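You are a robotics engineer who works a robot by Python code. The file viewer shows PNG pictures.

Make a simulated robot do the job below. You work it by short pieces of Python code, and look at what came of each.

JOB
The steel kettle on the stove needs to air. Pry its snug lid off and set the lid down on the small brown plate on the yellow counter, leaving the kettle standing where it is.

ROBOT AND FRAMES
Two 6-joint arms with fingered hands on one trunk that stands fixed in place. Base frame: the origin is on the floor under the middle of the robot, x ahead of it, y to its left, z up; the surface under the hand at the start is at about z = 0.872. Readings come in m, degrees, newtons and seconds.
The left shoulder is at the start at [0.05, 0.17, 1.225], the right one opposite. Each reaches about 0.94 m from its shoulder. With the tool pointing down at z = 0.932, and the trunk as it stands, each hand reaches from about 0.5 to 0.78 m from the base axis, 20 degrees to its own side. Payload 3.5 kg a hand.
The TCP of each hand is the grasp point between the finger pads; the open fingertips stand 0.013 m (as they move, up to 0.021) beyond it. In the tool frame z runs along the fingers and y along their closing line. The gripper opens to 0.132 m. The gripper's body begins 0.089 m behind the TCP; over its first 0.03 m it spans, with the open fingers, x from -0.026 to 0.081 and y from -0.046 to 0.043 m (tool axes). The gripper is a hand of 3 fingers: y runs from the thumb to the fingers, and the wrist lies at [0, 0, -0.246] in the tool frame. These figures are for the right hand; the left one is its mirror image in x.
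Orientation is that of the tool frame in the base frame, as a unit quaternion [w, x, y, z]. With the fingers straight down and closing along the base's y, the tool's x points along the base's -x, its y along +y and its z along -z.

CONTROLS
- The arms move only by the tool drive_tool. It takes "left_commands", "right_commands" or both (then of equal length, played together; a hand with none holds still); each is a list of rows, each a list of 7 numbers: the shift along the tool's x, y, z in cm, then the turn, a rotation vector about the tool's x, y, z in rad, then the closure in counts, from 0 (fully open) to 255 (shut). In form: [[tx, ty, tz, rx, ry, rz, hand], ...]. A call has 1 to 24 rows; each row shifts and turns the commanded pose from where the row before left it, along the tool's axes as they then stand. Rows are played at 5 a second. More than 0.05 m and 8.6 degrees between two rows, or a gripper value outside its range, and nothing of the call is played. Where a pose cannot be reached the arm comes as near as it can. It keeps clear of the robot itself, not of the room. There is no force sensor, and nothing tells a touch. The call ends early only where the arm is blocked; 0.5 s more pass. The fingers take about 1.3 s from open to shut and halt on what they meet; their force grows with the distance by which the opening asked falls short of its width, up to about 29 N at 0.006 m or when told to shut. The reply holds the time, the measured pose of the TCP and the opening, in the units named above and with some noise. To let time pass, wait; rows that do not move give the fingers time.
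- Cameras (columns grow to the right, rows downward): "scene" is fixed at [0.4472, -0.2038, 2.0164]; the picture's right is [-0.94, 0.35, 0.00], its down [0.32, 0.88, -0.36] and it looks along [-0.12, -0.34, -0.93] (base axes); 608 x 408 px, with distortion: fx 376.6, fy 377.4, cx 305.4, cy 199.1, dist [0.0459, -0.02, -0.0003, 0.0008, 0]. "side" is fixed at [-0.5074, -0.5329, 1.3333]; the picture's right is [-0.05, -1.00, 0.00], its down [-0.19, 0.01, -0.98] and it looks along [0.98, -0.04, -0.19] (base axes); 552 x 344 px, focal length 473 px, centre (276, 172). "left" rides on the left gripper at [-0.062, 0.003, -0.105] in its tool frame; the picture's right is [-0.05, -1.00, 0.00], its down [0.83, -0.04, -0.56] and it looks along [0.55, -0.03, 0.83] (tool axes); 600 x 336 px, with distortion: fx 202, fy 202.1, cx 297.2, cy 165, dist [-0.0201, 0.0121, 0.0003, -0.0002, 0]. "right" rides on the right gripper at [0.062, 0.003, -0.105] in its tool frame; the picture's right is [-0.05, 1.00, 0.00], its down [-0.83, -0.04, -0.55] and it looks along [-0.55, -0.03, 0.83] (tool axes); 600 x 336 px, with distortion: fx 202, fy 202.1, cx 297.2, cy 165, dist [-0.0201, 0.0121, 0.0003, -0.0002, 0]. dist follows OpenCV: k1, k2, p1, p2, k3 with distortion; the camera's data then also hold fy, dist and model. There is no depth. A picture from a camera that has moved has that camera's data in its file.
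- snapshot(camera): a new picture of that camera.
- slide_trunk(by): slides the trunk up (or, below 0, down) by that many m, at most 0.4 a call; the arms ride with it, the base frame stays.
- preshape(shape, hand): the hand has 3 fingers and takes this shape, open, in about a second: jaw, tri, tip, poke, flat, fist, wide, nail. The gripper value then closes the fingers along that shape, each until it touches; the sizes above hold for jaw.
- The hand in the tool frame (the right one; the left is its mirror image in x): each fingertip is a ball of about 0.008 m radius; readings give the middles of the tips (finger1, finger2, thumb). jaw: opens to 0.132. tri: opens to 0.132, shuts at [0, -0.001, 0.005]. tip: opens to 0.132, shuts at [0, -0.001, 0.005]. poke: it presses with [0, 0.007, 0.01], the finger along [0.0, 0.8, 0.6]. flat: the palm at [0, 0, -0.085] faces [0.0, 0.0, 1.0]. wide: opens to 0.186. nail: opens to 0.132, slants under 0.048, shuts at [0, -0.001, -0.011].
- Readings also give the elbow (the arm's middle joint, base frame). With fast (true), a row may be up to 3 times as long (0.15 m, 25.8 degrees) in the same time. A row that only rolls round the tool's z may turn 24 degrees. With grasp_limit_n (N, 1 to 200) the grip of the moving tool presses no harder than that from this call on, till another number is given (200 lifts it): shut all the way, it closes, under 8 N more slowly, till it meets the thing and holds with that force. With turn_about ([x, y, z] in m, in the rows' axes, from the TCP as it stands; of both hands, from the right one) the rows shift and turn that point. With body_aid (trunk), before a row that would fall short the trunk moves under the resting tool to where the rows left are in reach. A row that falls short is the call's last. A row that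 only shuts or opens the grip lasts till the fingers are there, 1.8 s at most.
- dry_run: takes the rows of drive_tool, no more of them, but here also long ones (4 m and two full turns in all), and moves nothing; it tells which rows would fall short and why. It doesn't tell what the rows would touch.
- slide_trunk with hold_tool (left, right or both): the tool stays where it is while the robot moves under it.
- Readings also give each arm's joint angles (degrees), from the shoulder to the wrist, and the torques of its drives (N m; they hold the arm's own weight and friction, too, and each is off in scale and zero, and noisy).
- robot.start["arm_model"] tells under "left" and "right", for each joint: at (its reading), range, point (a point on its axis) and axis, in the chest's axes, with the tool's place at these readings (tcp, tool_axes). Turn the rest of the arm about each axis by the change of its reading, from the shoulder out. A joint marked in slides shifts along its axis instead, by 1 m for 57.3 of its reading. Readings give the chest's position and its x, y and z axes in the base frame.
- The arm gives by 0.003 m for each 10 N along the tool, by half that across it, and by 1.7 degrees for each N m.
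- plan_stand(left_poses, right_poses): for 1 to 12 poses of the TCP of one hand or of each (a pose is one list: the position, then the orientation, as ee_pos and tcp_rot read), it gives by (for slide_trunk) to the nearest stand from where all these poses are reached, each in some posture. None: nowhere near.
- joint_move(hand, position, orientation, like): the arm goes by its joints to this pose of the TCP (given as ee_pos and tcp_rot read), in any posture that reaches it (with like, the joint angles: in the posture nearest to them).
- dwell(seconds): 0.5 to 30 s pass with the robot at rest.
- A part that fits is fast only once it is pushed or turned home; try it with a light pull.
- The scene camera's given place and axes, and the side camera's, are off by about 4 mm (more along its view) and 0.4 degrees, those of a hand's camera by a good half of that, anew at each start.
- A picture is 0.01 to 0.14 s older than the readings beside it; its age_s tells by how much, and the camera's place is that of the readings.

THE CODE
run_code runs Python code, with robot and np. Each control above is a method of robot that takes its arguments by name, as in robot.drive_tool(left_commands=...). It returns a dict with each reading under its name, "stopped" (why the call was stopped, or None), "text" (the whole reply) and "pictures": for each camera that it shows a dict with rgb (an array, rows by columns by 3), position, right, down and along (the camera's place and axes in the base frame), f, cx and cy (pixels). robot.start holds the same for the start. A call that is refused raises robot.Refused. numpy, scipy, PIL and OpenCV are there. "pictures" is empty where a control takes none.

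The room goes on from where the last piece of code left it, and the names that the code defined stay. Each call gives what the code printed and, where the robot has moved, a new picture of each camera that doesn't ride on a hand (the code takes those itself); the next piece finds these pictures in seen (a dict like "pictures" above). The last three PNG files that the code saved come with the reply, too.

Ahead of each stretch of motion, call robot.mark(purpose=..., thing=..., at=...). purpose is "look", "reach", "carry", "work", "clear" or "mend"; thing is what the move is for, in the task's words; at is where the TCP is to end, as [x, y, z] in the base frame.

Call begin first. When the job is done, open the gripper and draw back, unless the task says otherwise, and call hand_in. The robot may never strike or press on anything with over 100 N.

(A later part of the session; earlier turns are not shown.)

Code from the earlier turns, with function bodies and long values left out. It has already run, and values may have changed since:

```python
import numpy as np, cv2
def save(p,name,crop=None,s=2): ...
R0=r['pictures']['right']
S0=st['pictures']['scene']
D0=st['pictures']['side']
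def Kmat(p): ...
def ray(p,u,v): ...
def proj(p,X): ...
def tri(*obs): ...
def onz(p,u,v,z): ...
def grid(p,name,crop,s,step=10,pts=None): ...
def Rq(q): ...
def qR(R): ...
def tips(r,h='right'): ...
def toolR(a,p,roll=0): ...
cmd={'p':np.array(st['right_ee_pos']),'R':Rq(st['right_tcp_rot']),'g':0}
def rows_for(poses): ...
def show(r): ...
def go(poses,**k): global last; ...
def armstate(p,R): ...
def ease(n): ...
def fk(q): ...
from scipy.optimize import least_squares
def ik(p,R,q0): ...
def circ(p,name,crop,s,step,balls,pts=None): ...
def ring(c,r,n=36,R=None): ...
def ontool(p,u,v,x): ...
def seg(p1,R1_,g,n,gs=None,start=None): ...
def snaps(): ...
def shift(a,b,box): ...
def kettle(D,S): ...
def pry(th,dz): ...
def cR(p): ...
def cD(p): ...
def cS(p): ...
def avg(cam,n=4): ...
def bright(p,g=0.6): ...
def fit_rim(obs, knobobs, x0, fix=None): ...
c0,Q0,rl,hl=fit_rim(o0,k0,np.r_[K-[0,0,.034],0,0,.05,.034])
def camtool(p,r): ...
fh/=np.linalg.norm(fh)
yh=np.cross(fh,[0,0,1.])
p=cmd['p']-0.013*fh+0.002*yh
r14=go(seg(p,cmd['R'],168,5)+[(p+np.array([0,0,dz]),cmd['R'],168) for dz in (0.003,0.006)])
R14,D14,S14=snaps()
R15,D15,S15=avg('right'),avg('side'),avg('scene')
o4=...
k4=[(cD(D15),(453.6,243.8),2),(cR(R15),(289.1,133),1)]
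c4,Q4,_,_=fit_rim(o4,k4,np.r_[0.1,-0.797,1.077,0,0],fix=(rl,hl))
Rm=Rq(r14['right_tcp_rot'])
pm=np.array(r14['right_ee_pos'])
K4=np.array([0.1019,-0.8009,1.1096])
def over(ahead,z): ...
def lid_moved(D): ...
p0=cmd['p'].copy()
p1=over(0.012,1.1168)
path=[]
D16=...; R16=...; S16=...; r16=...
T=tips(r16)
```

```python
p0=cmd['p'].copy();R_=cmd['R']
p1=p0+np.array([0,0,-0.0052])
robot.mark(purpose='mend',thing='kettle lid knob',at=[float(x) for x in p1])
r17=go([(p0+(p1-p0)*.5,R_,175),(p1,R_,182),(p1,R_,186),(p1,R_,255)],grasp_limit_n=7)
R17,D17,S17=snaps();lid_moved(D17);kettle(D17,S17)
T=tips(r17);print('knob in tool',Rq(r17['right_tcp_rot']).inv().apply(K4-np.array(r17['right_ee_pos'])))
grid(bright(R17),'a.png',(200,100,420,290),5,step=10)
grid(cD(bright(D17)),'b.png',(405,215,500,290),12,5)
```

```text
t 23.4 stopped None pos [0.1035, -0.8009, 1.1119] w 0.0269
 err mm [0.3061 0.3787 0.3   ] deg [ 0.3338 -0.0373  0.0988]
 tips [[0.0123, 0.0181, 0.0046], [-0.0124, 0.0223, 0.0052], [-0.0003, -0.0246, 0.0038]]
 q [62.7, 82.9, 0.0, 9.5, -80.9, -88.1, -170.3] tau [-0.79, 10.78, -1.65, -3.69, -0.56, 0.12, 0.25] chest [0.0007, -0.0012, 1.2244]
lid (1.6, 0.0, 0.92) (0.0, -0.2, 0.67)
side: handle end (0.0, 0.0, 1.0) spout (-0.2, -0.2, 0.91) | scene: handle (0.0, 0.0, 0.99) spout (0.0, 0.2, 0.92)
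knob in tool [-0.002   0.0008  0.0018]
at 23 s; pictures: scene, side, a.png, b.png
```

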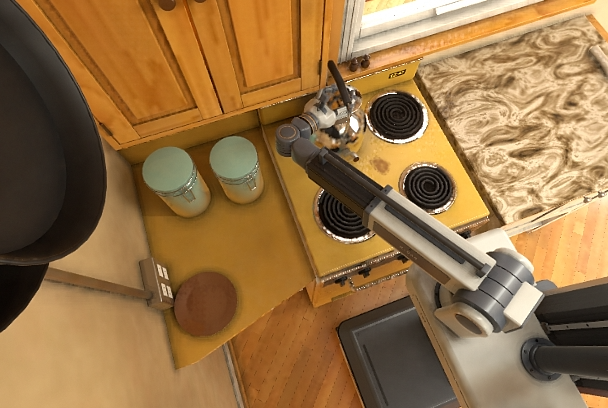

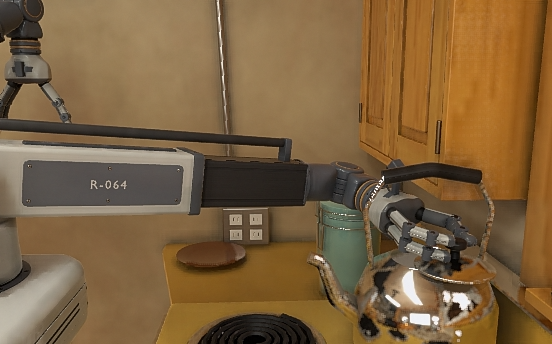

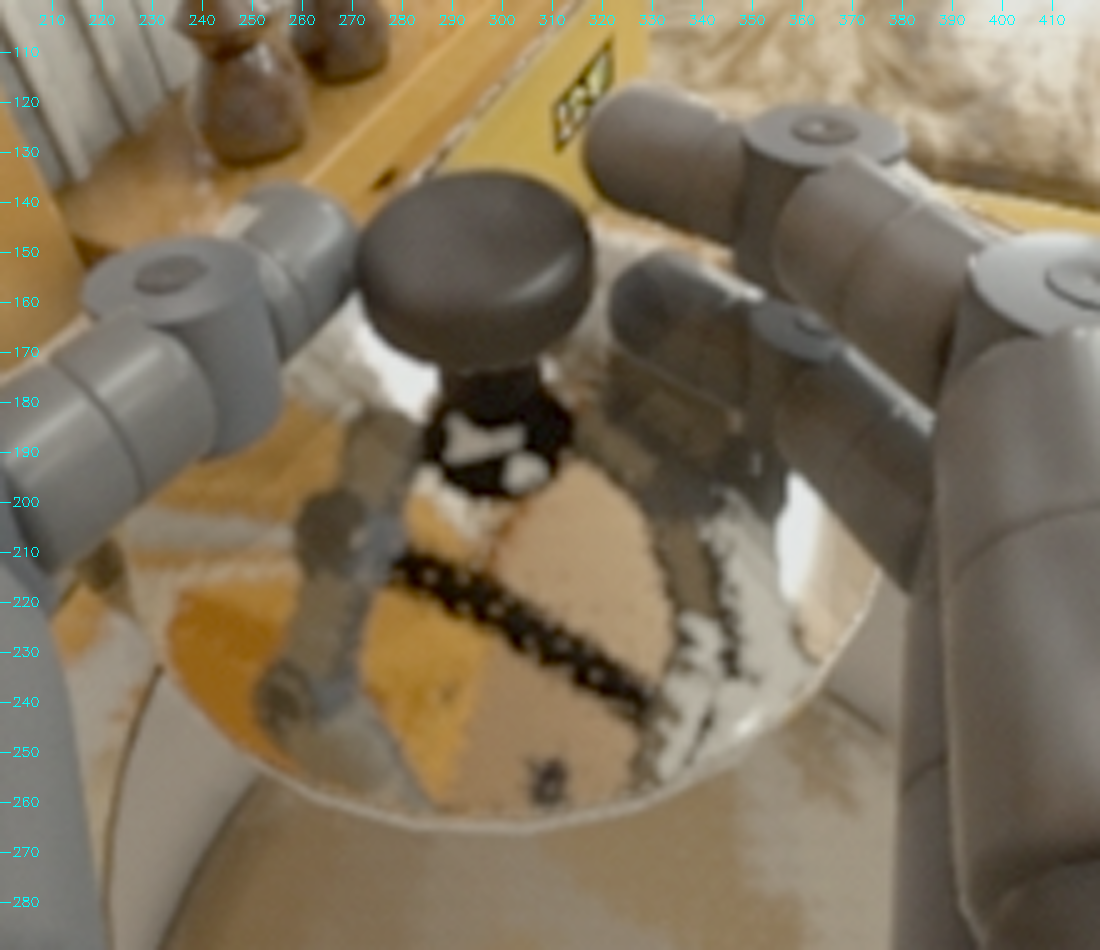

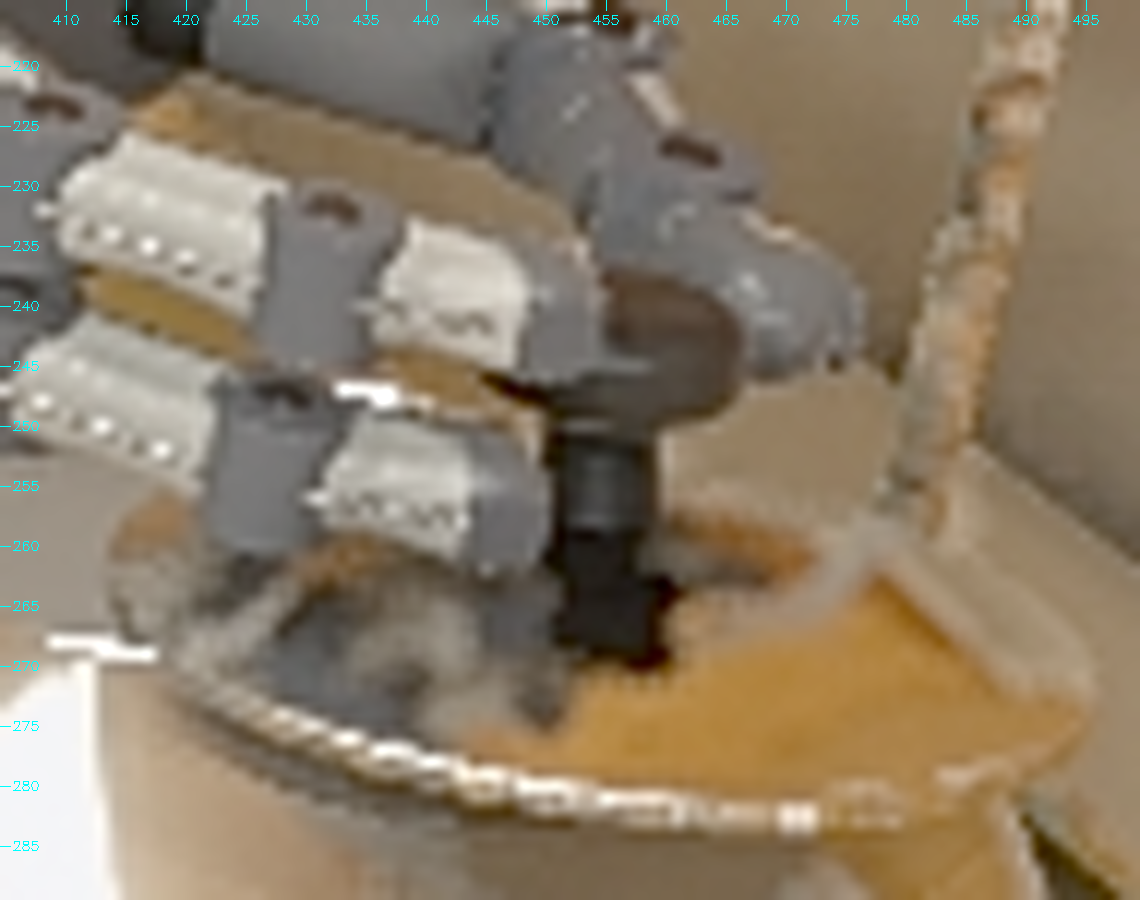

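```python
r18=robot.dwell(seconds=0.5);show(r18)
R18,D18,S18=snaps()
grid(bright(R18),'a.png',(230,105,380,225),8,step=10)
grid(cD(bright(D18)),'b.png',(405,215,500,290),12,5)
```

```text
t 23.9 stopped None pos [0.1035, -0.801, 1.1119] w 0.0205
 err mm [0.3061 0.2787 0.3   ] deg [ 0.3338 -0.0373  0.0988]
 tips [[0.0127, 0.0118, 0.0058], [-0.0124, 0.0144, 0.0052], [0.0, -0.0261, 0.0039]]
 q [62.7, 82.9, 0.0, 9.5, -80.9, -88.1, -170.3] tau [-0.8, 10.53, -1.8, -3.55, -0.66, 0.13, 0.3] chest [0.0007, -0.0012, 1.2244]
at 24 s; pictures: scene, side, a.png, b.png
```

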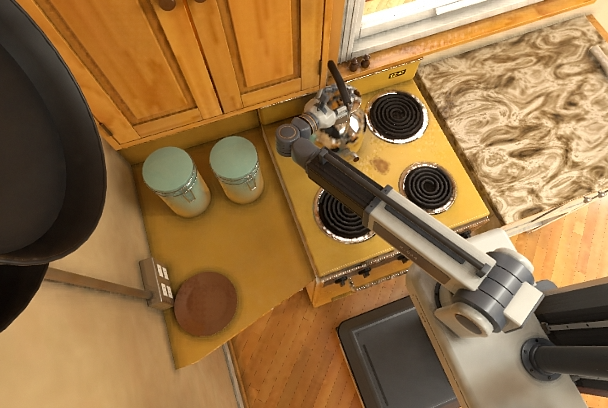

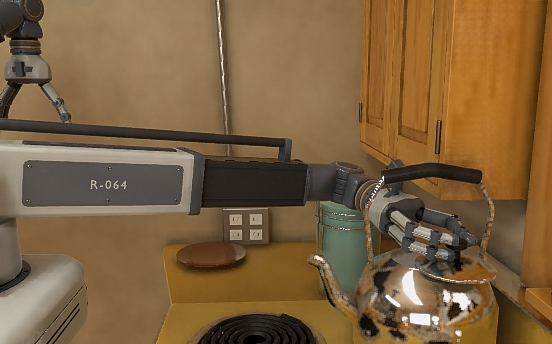

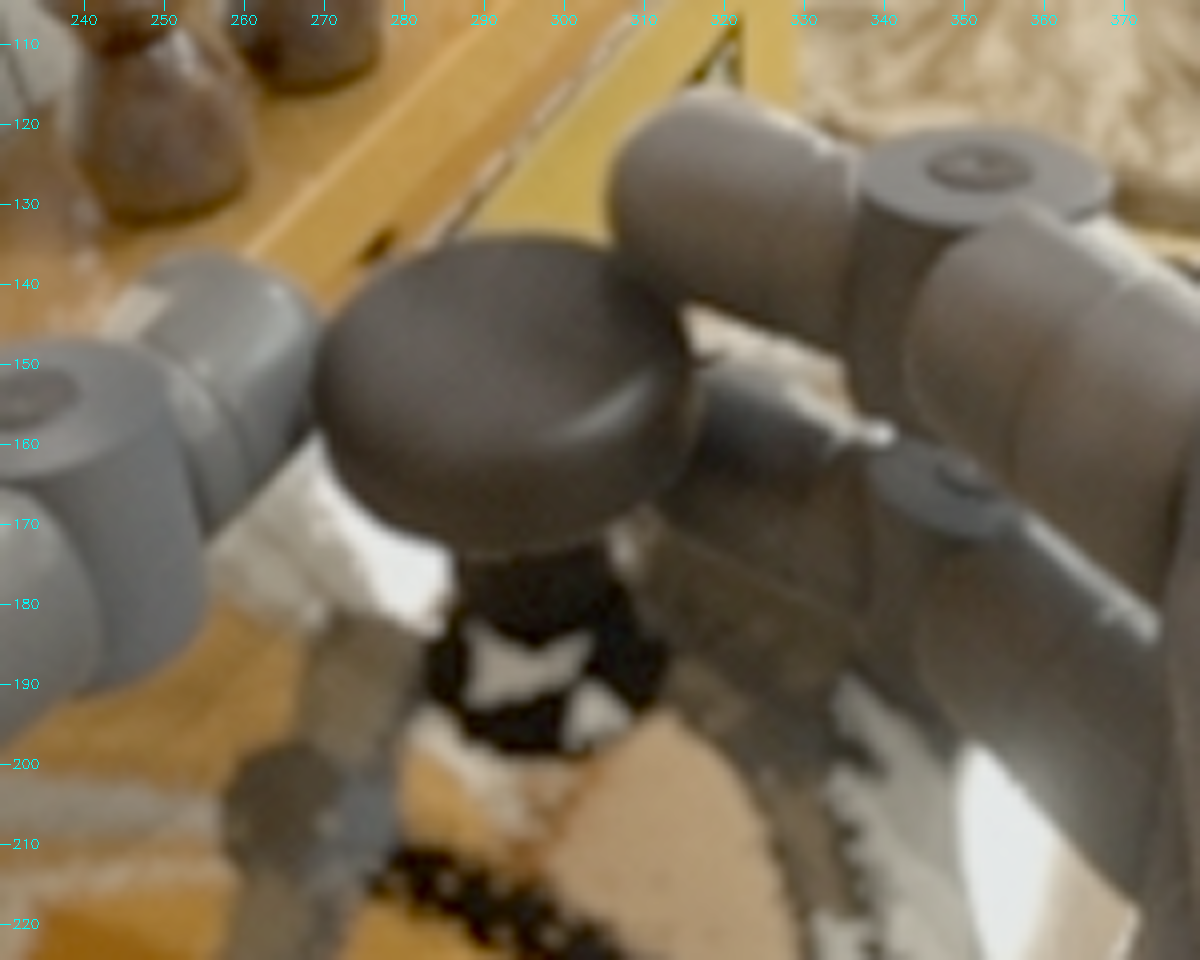

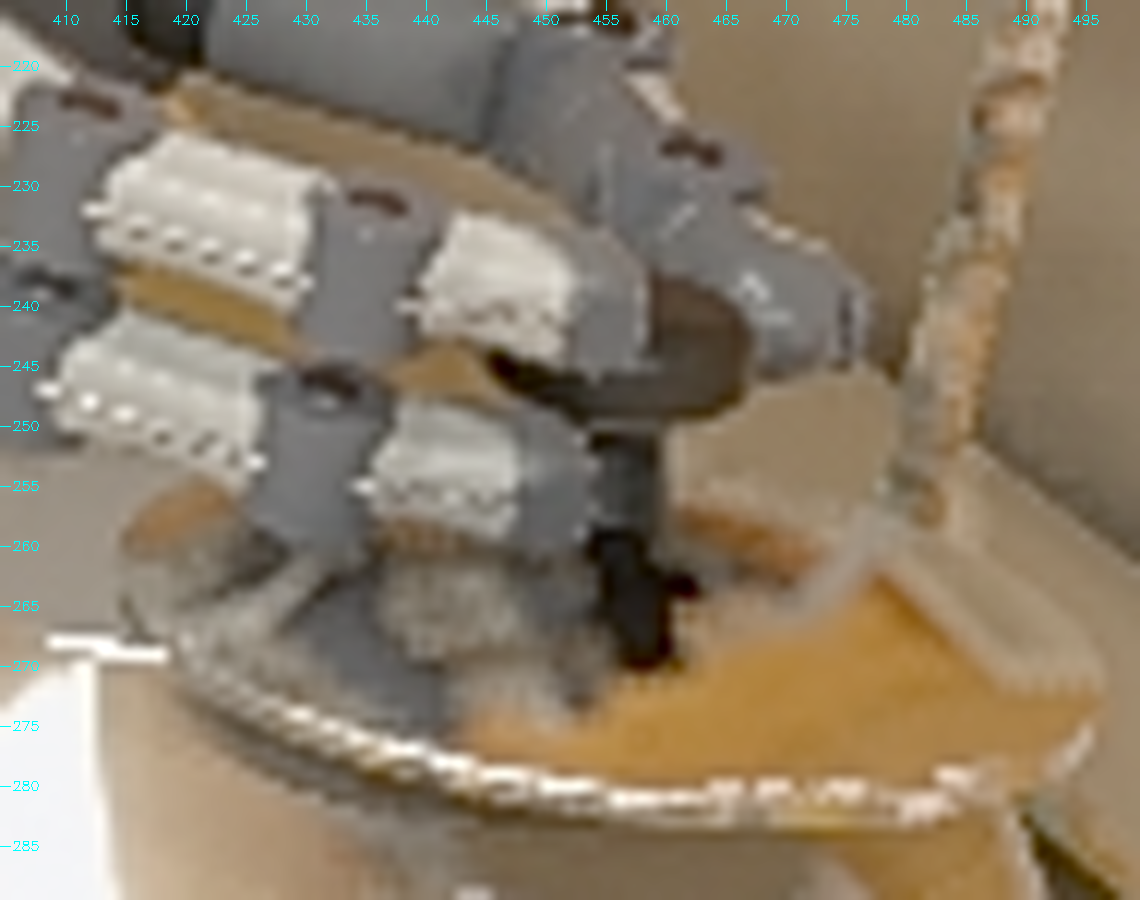

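```python
Rx=robot.snapshot(camera='right')['pictures']['right']
print('upper',shift(R18,Rx,(303,112,345,140)),'lower',shift(R18,Rx,(320,148,360,175)),'knob',shift(R18,Rx,(266,132,305,175)))
p0=cmd['p'].copy();R_=cmd['R']
p1=p0+np.array([0,0,0.010])-0.008*fh
robot.mark(purpose='carry',thing='kettle lid',at=[float(x) for x in p1])
print(ik(p1,R_,r18['right_joint angles']))
path=[(p0+np.array([0,0,0.010])*b-0.008*fh*a,R_,255) for a,b in zip([0,0,0,.15,.45,.8,1],[0,.08,.28,.55,.8,.95,1])]
r19=go(path)
R19,D19,S19=snaps();kettle(D19,S19)
print('knob in hand picture',shift(R18,R19,(266,132,305,175)))
grid(bright(R19),'a.png',(200,100,420,290),5,step=10)
grid(cD(bright(D19)),'b.png',(385,200,505,295),10,5)
```

```text
upper (0.0, 0.0, 1.0) lower (0.0, 0.0, 1.0) knob (0.0, 0.0, 1.0)
[  61.8   83.6    0.     9.5  -81.   -89.2 -170.7]
t 25.6 stopped None pos [0.1103, -0.7965, 1.1213] w 0.0183
 err mm [ 0.0425  1.023  -0.3   ] deg [ 0.2621 -0.0572  0.0137]
 tips [[0.012, 0.0098, 0.0046], [-0.0117, 0.0104, 0.007], [0.0002, -0.0244, 0.004]]
 q [61.8, 83.9, 0.0, 9.4, -80.8, -89.1, -171.1] tau [-0.63, 11.8, -1.61, -3.68, -1.14, -0.1, 0.29] chest [0.0008, -0.0015, 1.2243]
side: handle end (0.0, 0.0, 1.0) spout (0.0, 0.0, 0.93) | scene: handle (-0.2, 0.0, 0.99) spout (0.2, 0.0, 0.92)
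knob in hand picture (0.6, 1.4, 0.96)
at 26 s; pictures: scene, side, a.png, b.png
```

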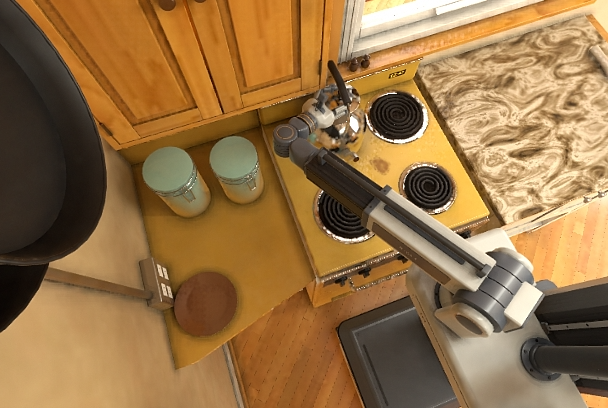

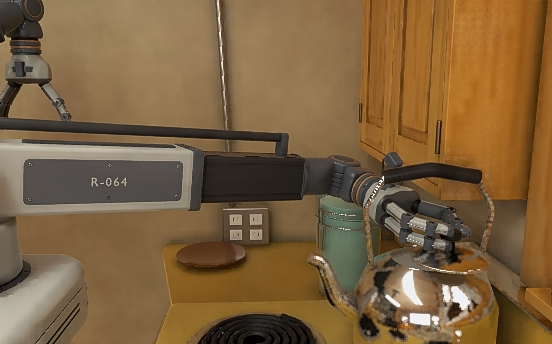

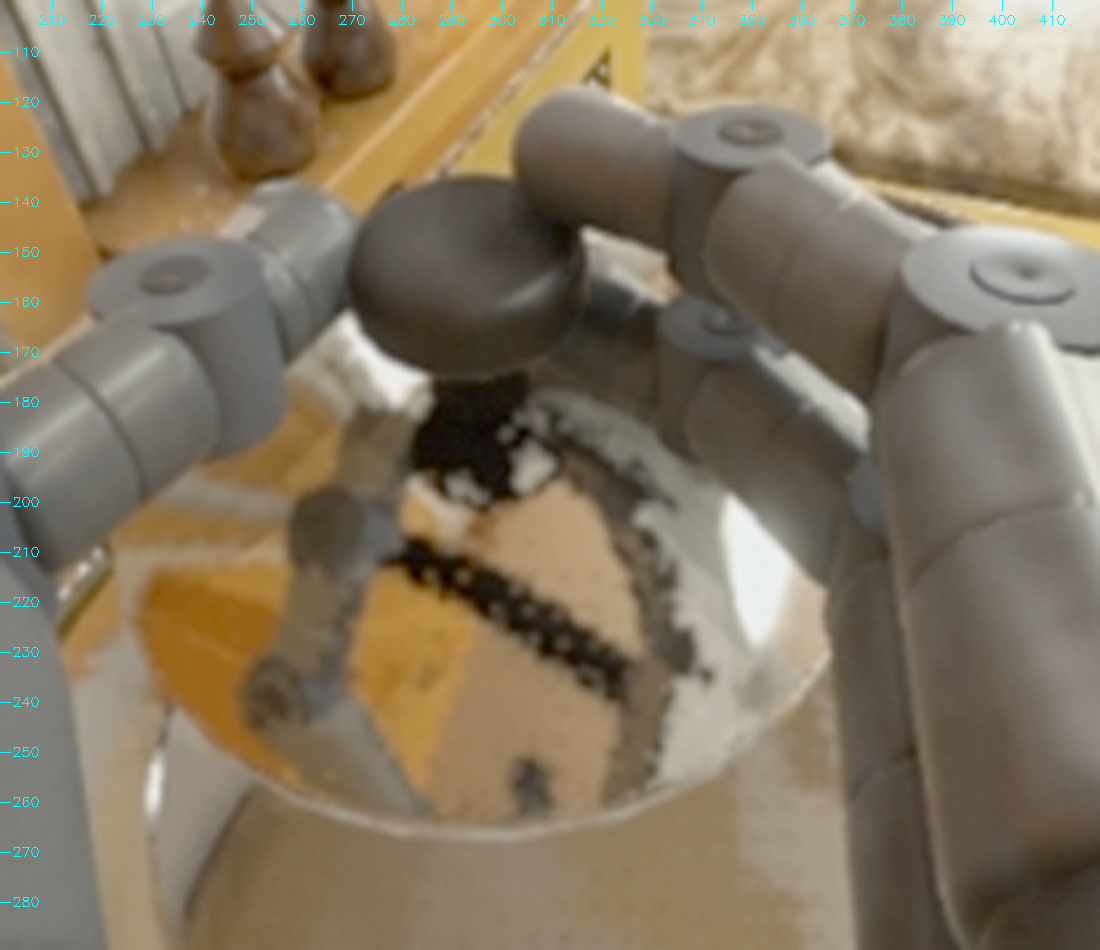

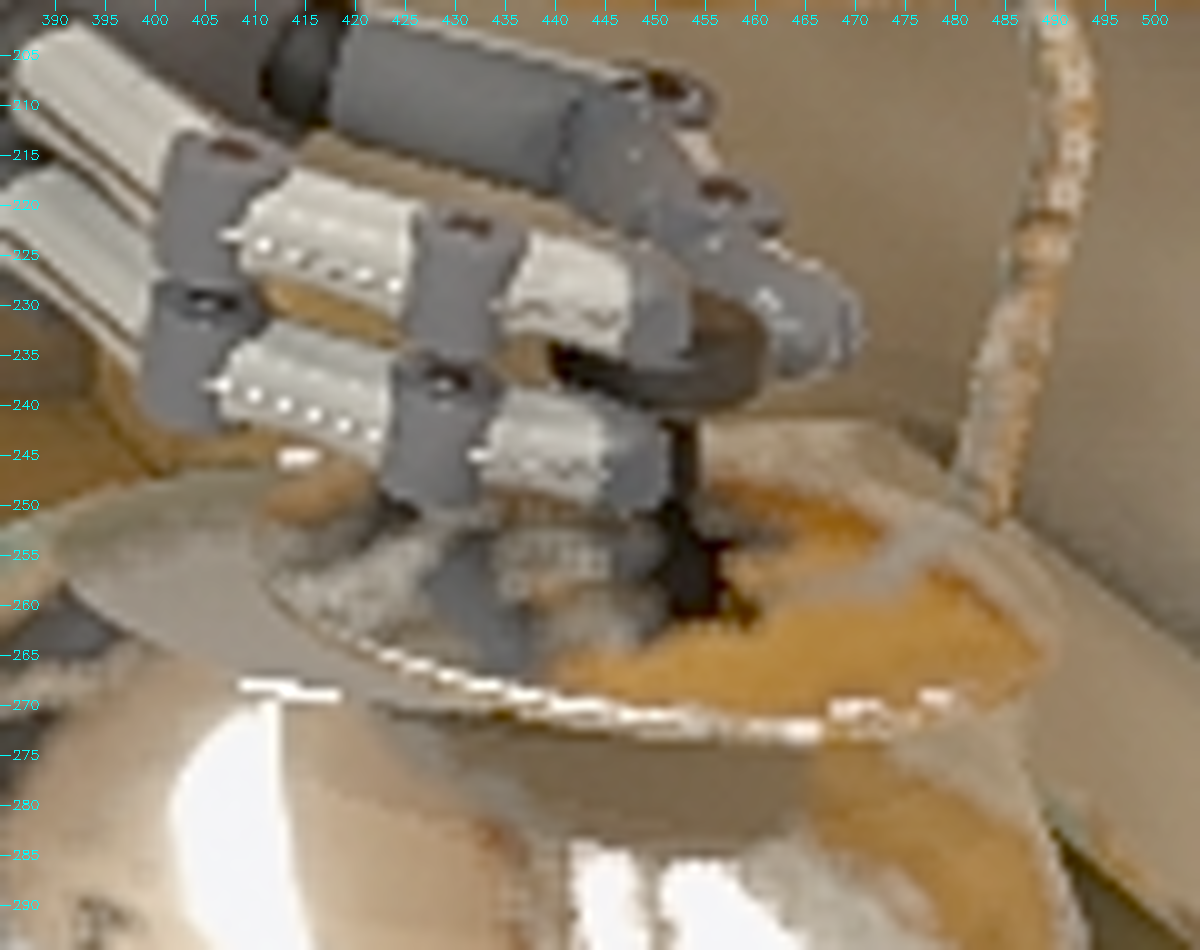

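```python
def cD2(p):
    q=dict(p);q['cx']=p['cx']+2.0;q['cy']=p['cy']-1.2;return q
op=[(cS(S0),[(173.6,305),(178,290),(190,277),(207,271.2),(224,275),(235,288),(237.3,301),(233,317),(220,330),(203,335.6),(186,331),(176,318)],1),
    (cD2(D0),[(175.6,255),(182,248),(195,243),(212,240.8),(230,241.8),(241,246),(245.5,252),(240,258.5),(226,262.7),(208,264),(192,263),(180,260)],1),
    (cR(R0),[(297.2,163),(301,147),(314,134),(335,127.7),(355,132),(367,143),(371,157),(366,173),(352,185.5),(332,191),(310,186),(300,176)],.7)]
def resp(x):
    pts=ring(x[:3],x[3],720);out=[]
    for p,uvs,w in op:
        pr=proj(p,pts)
        for uv in uvs:
            i=np.linalg.norm(pr-uv,axis=1).argmin();t=pr[(i+1)%720]-pr[i-1];t/=np.linalg.norm(t);e=np.array(uv)-pr[i];out.append(w*(e[0]*t[1]-e[1]*t[0]))
    return out
s=least_squares(resp,[0.675,-0.41,0.89,0.09],x_scale=0.01);print(s.x,np.sqrt(np.mean(s.fun**2)))
PC=s.x
# the counter: its corner at the wall, outlet foot
print(tri((cS(S0),176,369),(cR(R0),381,194)),tri((cD2(D0),268.7,243.7),(cR(R0),275,190.5)))
grid(cD2(bright(D19)),'a.png',(165,225,265,285),12,5,pts=np.vstack([ring(PC[:3],PC[3],48),ring([PC[0],PC[1],0.872],0.05,24)]))
grid(cS(bright(S19,.8)),'b.png',(160,260,250,345),11,10,pts=np.vstack([ring(PC[:3],PC[3],48),ring([PC[0],PC[1],0.878],0.06,24)]))
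```

```text
[ 0.6726 -0.412   0.8904  0.0901] 0.7577739058344153
(array([ 0.7985, -0.2702,  0.8665]), [0.0029, 0.0029]) (array([ 0.7546, -0.5647,  0.8819]), [0.0002, 0.0002])
at 26 s; pictures: a.png, b.png
```

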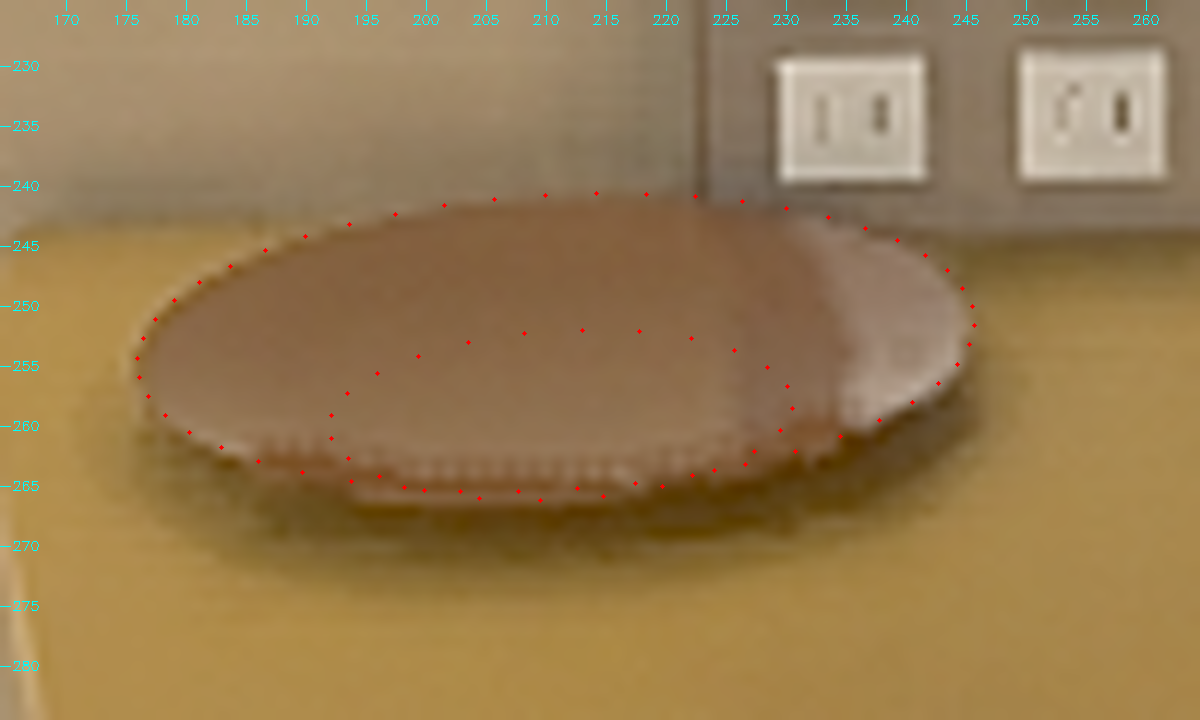

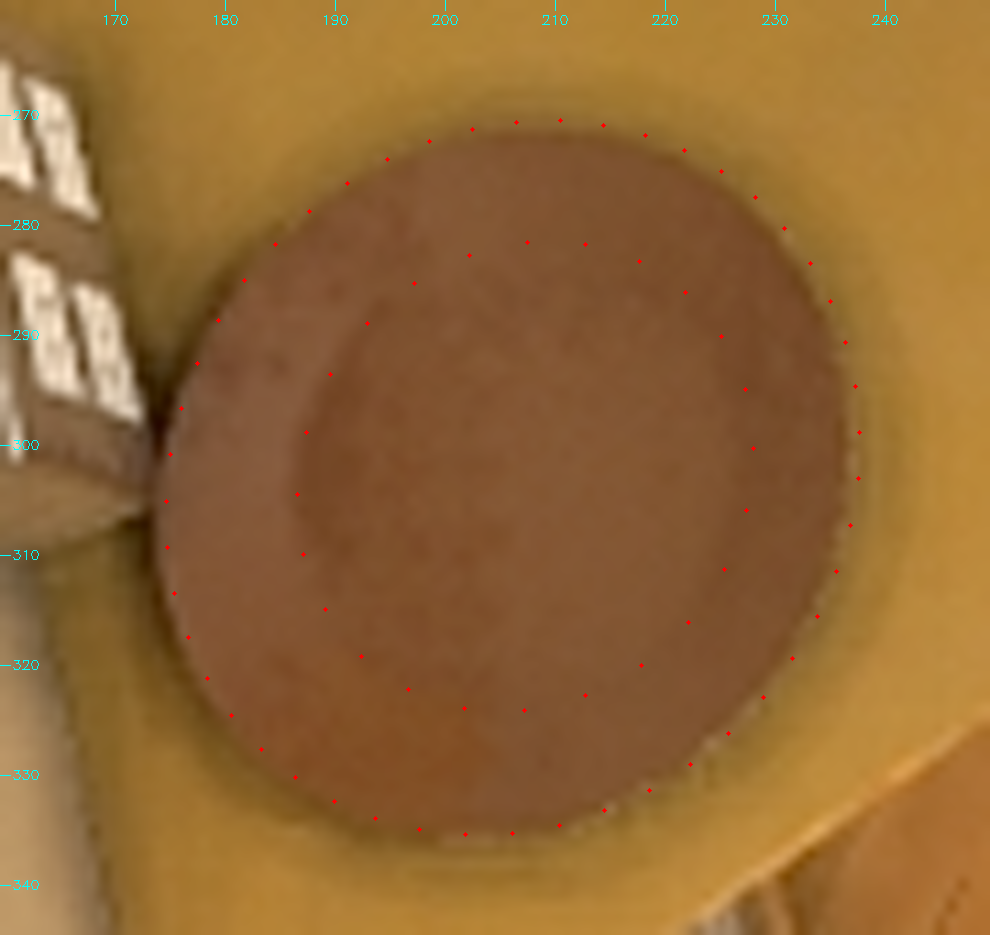

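```python
p0=cmd['p'].copy();R_=cmd['R']
p1=p0-0.135*fh+0.004*yh+np.array([0,0,0.004])
e=ease(11)
path=[(p0-0.135*fh*s+0.004*yh*min(1,s*6)+np.array([0,0,0.004])*min(1,s*2),R_,255) for s in e]
print(ik(p1,R_,r19['right_joint angles']))
t=robot.dry_run(right_commands=rows_for(path))['text'];print(t);assert 'every row is in reach' in t
robot.mark(purpose='carry',thing='kettle lid',at=[0.673,-0.412,0.915])
r20=go(path)
R20,D20,S20=snaps();kettle(D20,S20)
print('knob in hand picture',shift(R19,R20,(275,138,305,172)))
grid(bright(R20),'a.png',(170,60,450,300),4,step=10)
grid(cD(bright(D20)),'b.png',(320,150,505,295),6,10)
```

```text
[  48.6   84.1    0.    10.2  -79.5 -102.2 -169. ]
every row is in reach
right fingertips at the last pose, as now bent (base frame): [[0.217, -0.724, 1.136], [0.22, -0.724, 1.112], [0.235, -0.753, 1.126]]
t 28.2 stopped None pos [0.2294, -0.7308, 1.1244] w 0.017
 err mm [ 1.8225 -0.1875 -1.2   ] deg [ 0.196  -0.1612  0.1054]
 tips [[0.012, 0.0098, 0.0046], [-0.0117, 0.0104, 0.007], [0.0002, -0.0244, 0.004]]
 q [48.6, 84.2, 0.0, 10.1, -79.2, -102.1, -169.1] tau [0.14, 11.57, -1.45, -4.37, -1.06, -0.08, 0.14] chest [0.001, -0.0014, 1.2243]
side: handle end (0.0, 0.0, 1.0) spout (0.0, 0.0, 0.93) | scene: handle (-0.2, 0.0, 0.99) spout (0.0, 0.2, 0.93)
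knob in hand picture (0.0, 0.8, 0.69)
at 28 s; pictures: scene, side, a.png, b.png
```

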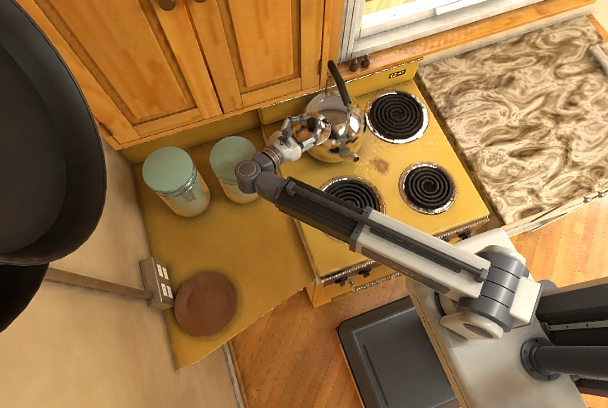

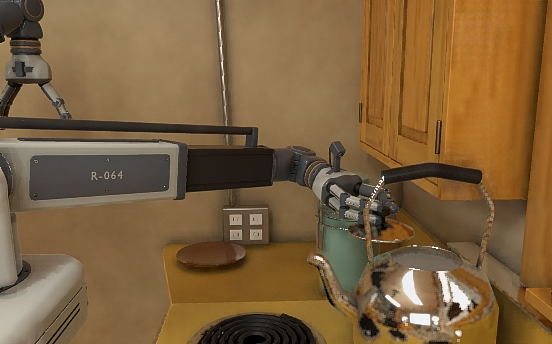

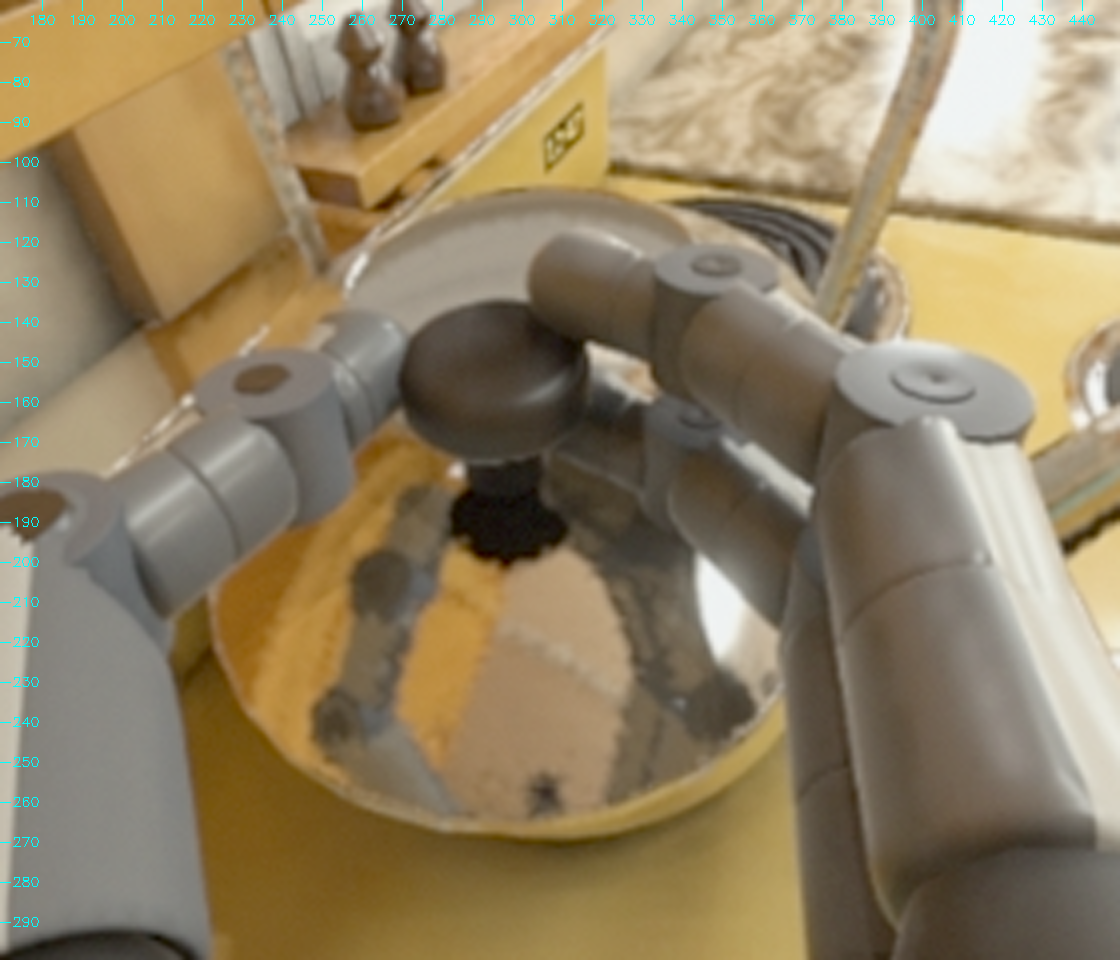

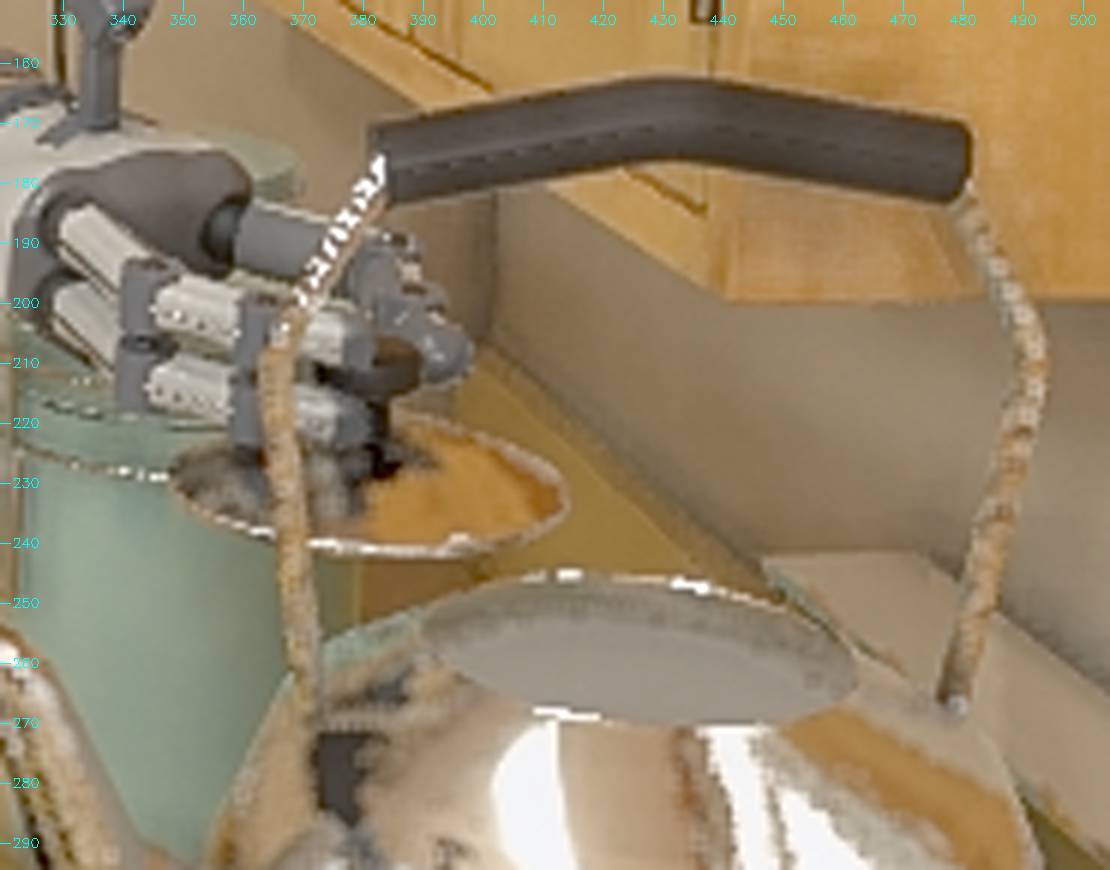

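```python
o5=[(cR(R20),[(222.5,212),(226,232),(238,249),(255,260),(280,267),(300,267.7),(325,263.5),(348,252),(363,238)],.6),
    (cD(D20),[(347.5,229.5),(353,235.5),(362,238.5),(375,241),(390,241.7),(404,240),(412,236.5),(414.3,232),(408,225),(398,220.5)],1)]
k5=[(cR(R20),(293,154.5),1)]
Rm=Rq(r20['right_tcp_rot']);pm=np.array(r20['right_ee_pos'])
c5,Q5,_,_=fit_rim(o5,k5,np.r_[pm-[0,0,.034],0,0],fix=(rl,hl))
lid_t=Rm.inv().apply(c5-pm);n_t=Rm.inv().apply(Q5.apply([0,0,1]));print('lid centre in tool',lid_t,'normal',n_t)
Rp=toolR(-10,9,3.0);print('lid normal at plate',Rp.apply(n_t))
PLATE=np.array([0.673,-0.4115])
def tcp_for(zl): return np.r_[PLATE,zl]-Rp.apply(lid_t)
P0=cmd['p'].copy();P3=tcp_for(0.905);P1=P0+[0.13,0.14,0.0];P2=P3+[-0.10,-0.05,0.12]
tt=np.linspace(0,1,400)[:,None];B=(1-tt)**3*P0+3*(1-tt)**2*tt*P1+3*(1-tt)*tt**2*P2+tt**3*P3
sarc=np.r_[0,np.cumsum(np.linalg.norm(np.diff(B,axis=0),axis=1))];print('len',sarc[-1]);sarc/=sarc[-1]
n=23;t=np.arange(1,n+1)/n;e=0.9*t*t*(3-2*t)+0.1*t
path=[]
for s in e:
    q=np.array([np.interp(s,sarc,B[:,i]) for i in range(3)])
    path.append((q,toolR(62-72*s,9,3.0),255))
qq=r20['right_joint angles']
for q,Q,g in path[1::3]:
    qq=ik(q,Q,qq);print(q,armstate(q,Q)['w'],qq,'jar %.3f'%np.hypot(q[0]-0.457,q[1]+0.732))
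rows=np.array(rows_for(path));print(np.linalg.norm(rows[:,:3],axis=1).max(),np.degrees(np.linalg.norm(rows[:,3:6],axis=1).max()))
t=robot.dry_run(right_commands=rows_for(path+[(tcp_for(0.878),Rp,255)]))['text'];print(t)
if 'every row is in reach' in t:
    robot.mark(purpose='carry',thing='kettle lid',at=[float(x) for x in tcp_for(0.881)])
    r21=go(path)
    R21,D21,S21=snaps();kettle(D21,S21)
    grid(bright(R21),'a.png',(130,60,490,336),3.4,step=20)
    grid(bright(D21),'b.png',(130,190,280,290),8,10)
    grid(bright(S21,.8),'c.png',(150,255,270,375),8,10)
```

```text
rms 0.6767056503439504 c [ 0.2321 -0.7332  1.0889] tilt [-1.7655 -1.9005] r,h 0.052881067407163314 0.03220020737508193 knob [ 0.2311 -0.7322  1.1211]
lid centre in tool [-0.0353 -0.0016  0.0044] normal [ 0.9893 -0.0073 -0.1458]
lid normal at plate [-0.042  -0.0182  0.999 ]
len 0.5905411411166157
[ 0.2389 -0.7186  1.1254] [ 0.449 -0.597  1.164] [  46.9   84.     0.     9.6  -79.5 -101.9 -168.9] jar 0.218
[ 0.2825 -0.6764  1.1223] [ 0.475 -0.529  1.161] [  40.1   83.4    0.     8.   -79.4 -101.2 -168.4] jar 0.183
[ 0.3515 -0.6177  1.1106] [ 0.512 -0.435  1.149] [  29.8   81.9    0.     6.8  -79.3 -100.1 -167. ] jar 0.156
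[ 0.4359 -0.5548  1.0868] [ 0.551 -0.341  1.125] [  18.7   79.3    0.     6.8  -79.3  -97.5 -164.9] jar 0.178
[ 0.5226 -0.4972  1.0506] [ 0.585 -0.262  1.089] [   9.7   75.9    0.     8.   -80.   -92.7 -162.3] jar 0.244
[ 0.5978 -0.452   1.0059] [ 0.61  -0.209  1.044] [   3.9   72.1    0.     9.7  -81.8  -86.2 -159.5] jar 0.313
[ 0.649  -0.4239  0.963 ] [ 0.623 -0.182  1.002] [   1.1   68.7    0.    11.2  -84.1  -80.1 -156.8] jar 0.363
[ 0.6698 -0.4132  0.9405] [ 0.628 -0.174  0.979] [   0.3   66.9    0.    11.9  -85.6  -77.  -155.2] jar 0.383
3.7205158369354825 4.536467494041237
every row is in reach
right fingertips at the last pose, as now bent (base frame): [[0.66, -0.42, 0.925], [0.661, -0.417, 0.901], [0.694, -0.411, 0.915]]
t 33.7 stopped None pos [0.6692, -0.4122, 0.9425] w 0.0168
 err mm [-0.5859  1.0234  2.0328] deg [-0.0629  0.108   0.2584]
 tips [[0.012, 0.0098, 0.0046], [-0.0113, 0.0093, 0.0041], [0.0002, -0.0244, 0.004]]
 q [0.3, 67.2, 0.0, 11.7, -85.5, -76.8, -155.6] tau [-0.73, 12.21, -1.92, -14.49, -1.01, -0.23, 0.17] chest [0.0013, -0.0007, 1.2243]
side: handle end (0.0, 0.0, 1.0) spout (0.0, 0.0, 0.94) | scene: handle (-0.2, 0.0, 0.99) spout (0.0, 0.2, 0.93)
at 34 s; pictures: scene, side, a.png, b.png, c.png
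```

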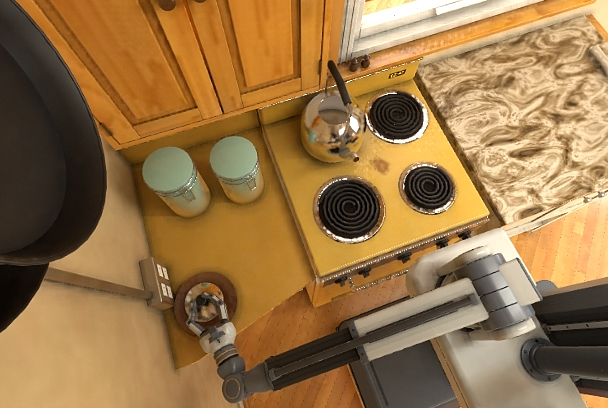

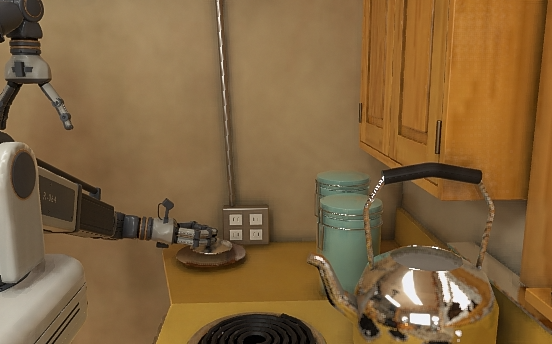

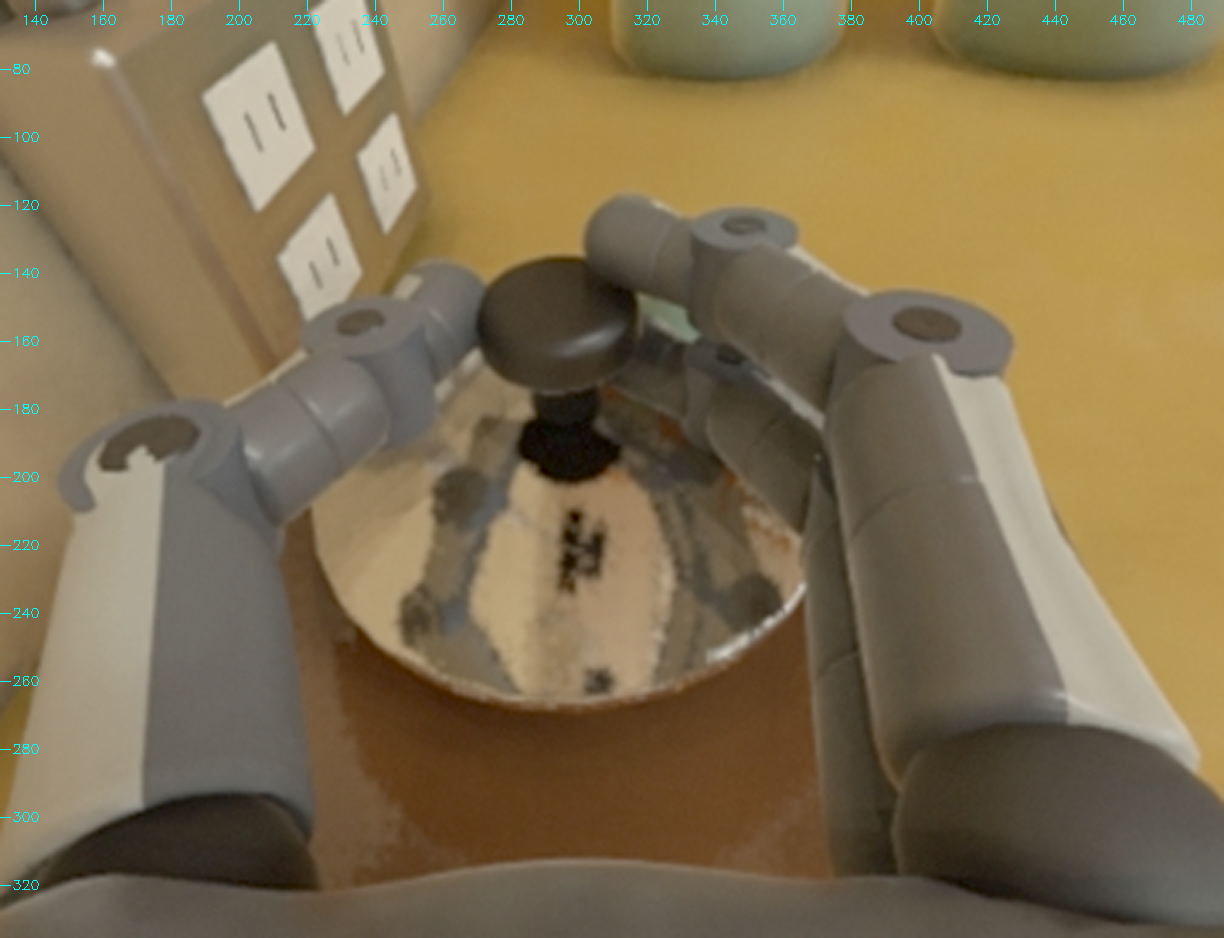

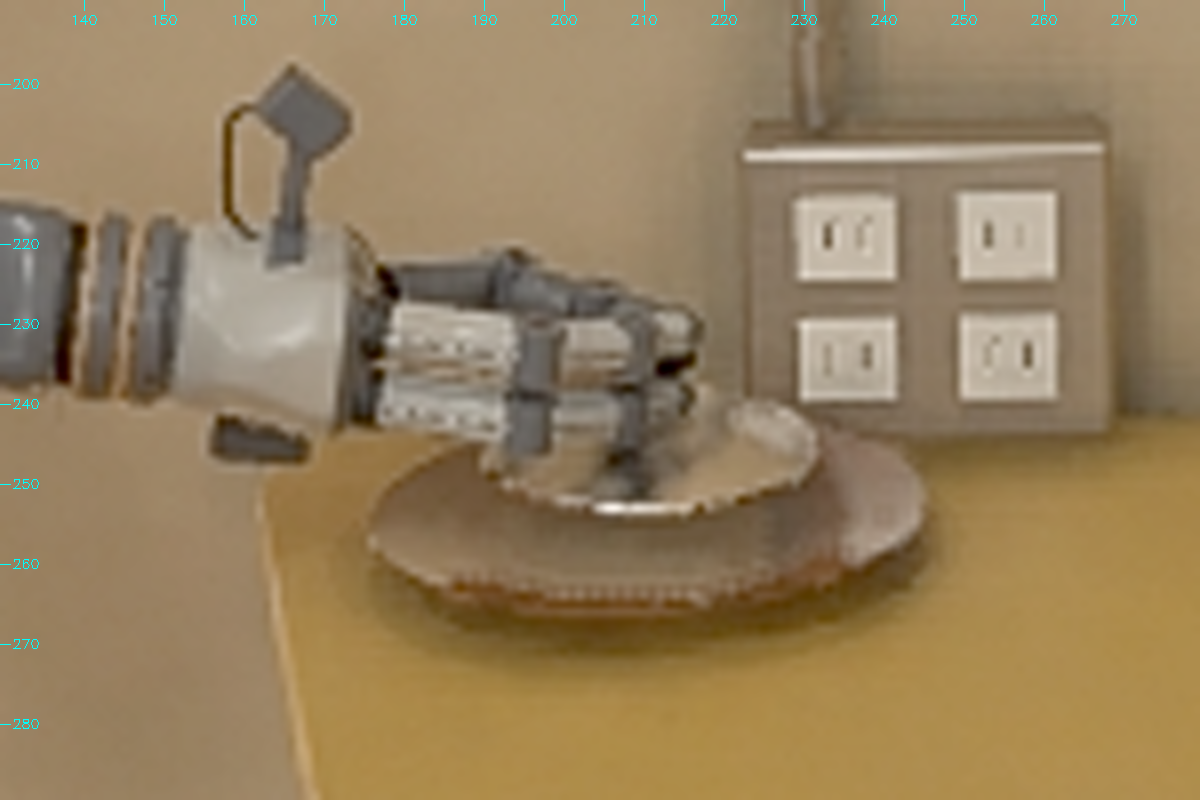

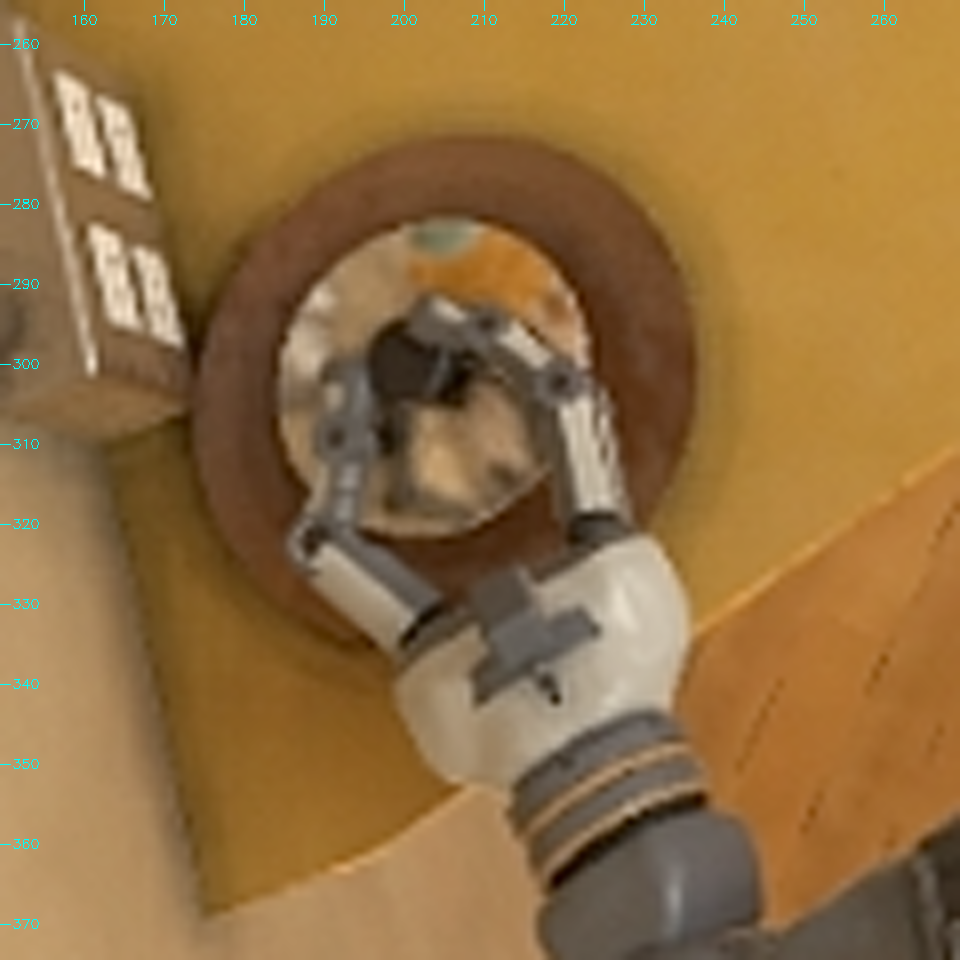

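```python
Rp2=toolR(-10,9,1.0)
def tcp2(zl): return np.r_[PLATE,zl]-Rp2.apply(lid_t)
robot.mark(purpose='carry',thing='kettle lid',at=[float(x) for x in tcp2(0.879)])
zl=0.883
r22=go(seg(tcp2(zl),Rp2,255,7))
R22,D22,S22=snaps()
print('knob',shift(R21,R22,(275,138,305,172)),'rim',shift(R21,R22,(250,250,350,275)))
grid(bright(R22),'a.png',(130,60,490,336),3.4,step=20)
grid(bright(D22),'b.png',(130,190,280,290),8,10)
```

```text
t 35.3 stopped None pos [0.6695, -0.4105, 0.9201] w 0.0168
 err mm [-1.5007  2.525   1.5345] deg [-0.1378 -0.3115 -0.1078]
 tips [[0.012, 0.0098, 0.0046], [-0.0113, 0.0093, 0.0041], [0.0002, -0.0244, 0.004]]
 q [0.1, 65.3, 0.0, 12.3, -86.1, -77.2, -155.2] tau [-0.22, 11.56, -1.52, -15.34, -1.03, -0.29, 0.25] chest [0.0013, -0.0007, 1.2243]
knob (-0.2, 0.0, 0.93) rim (0.0, -0.2, 0.97)
at 35 s; pictures: scene, side, a.png, b.png
```

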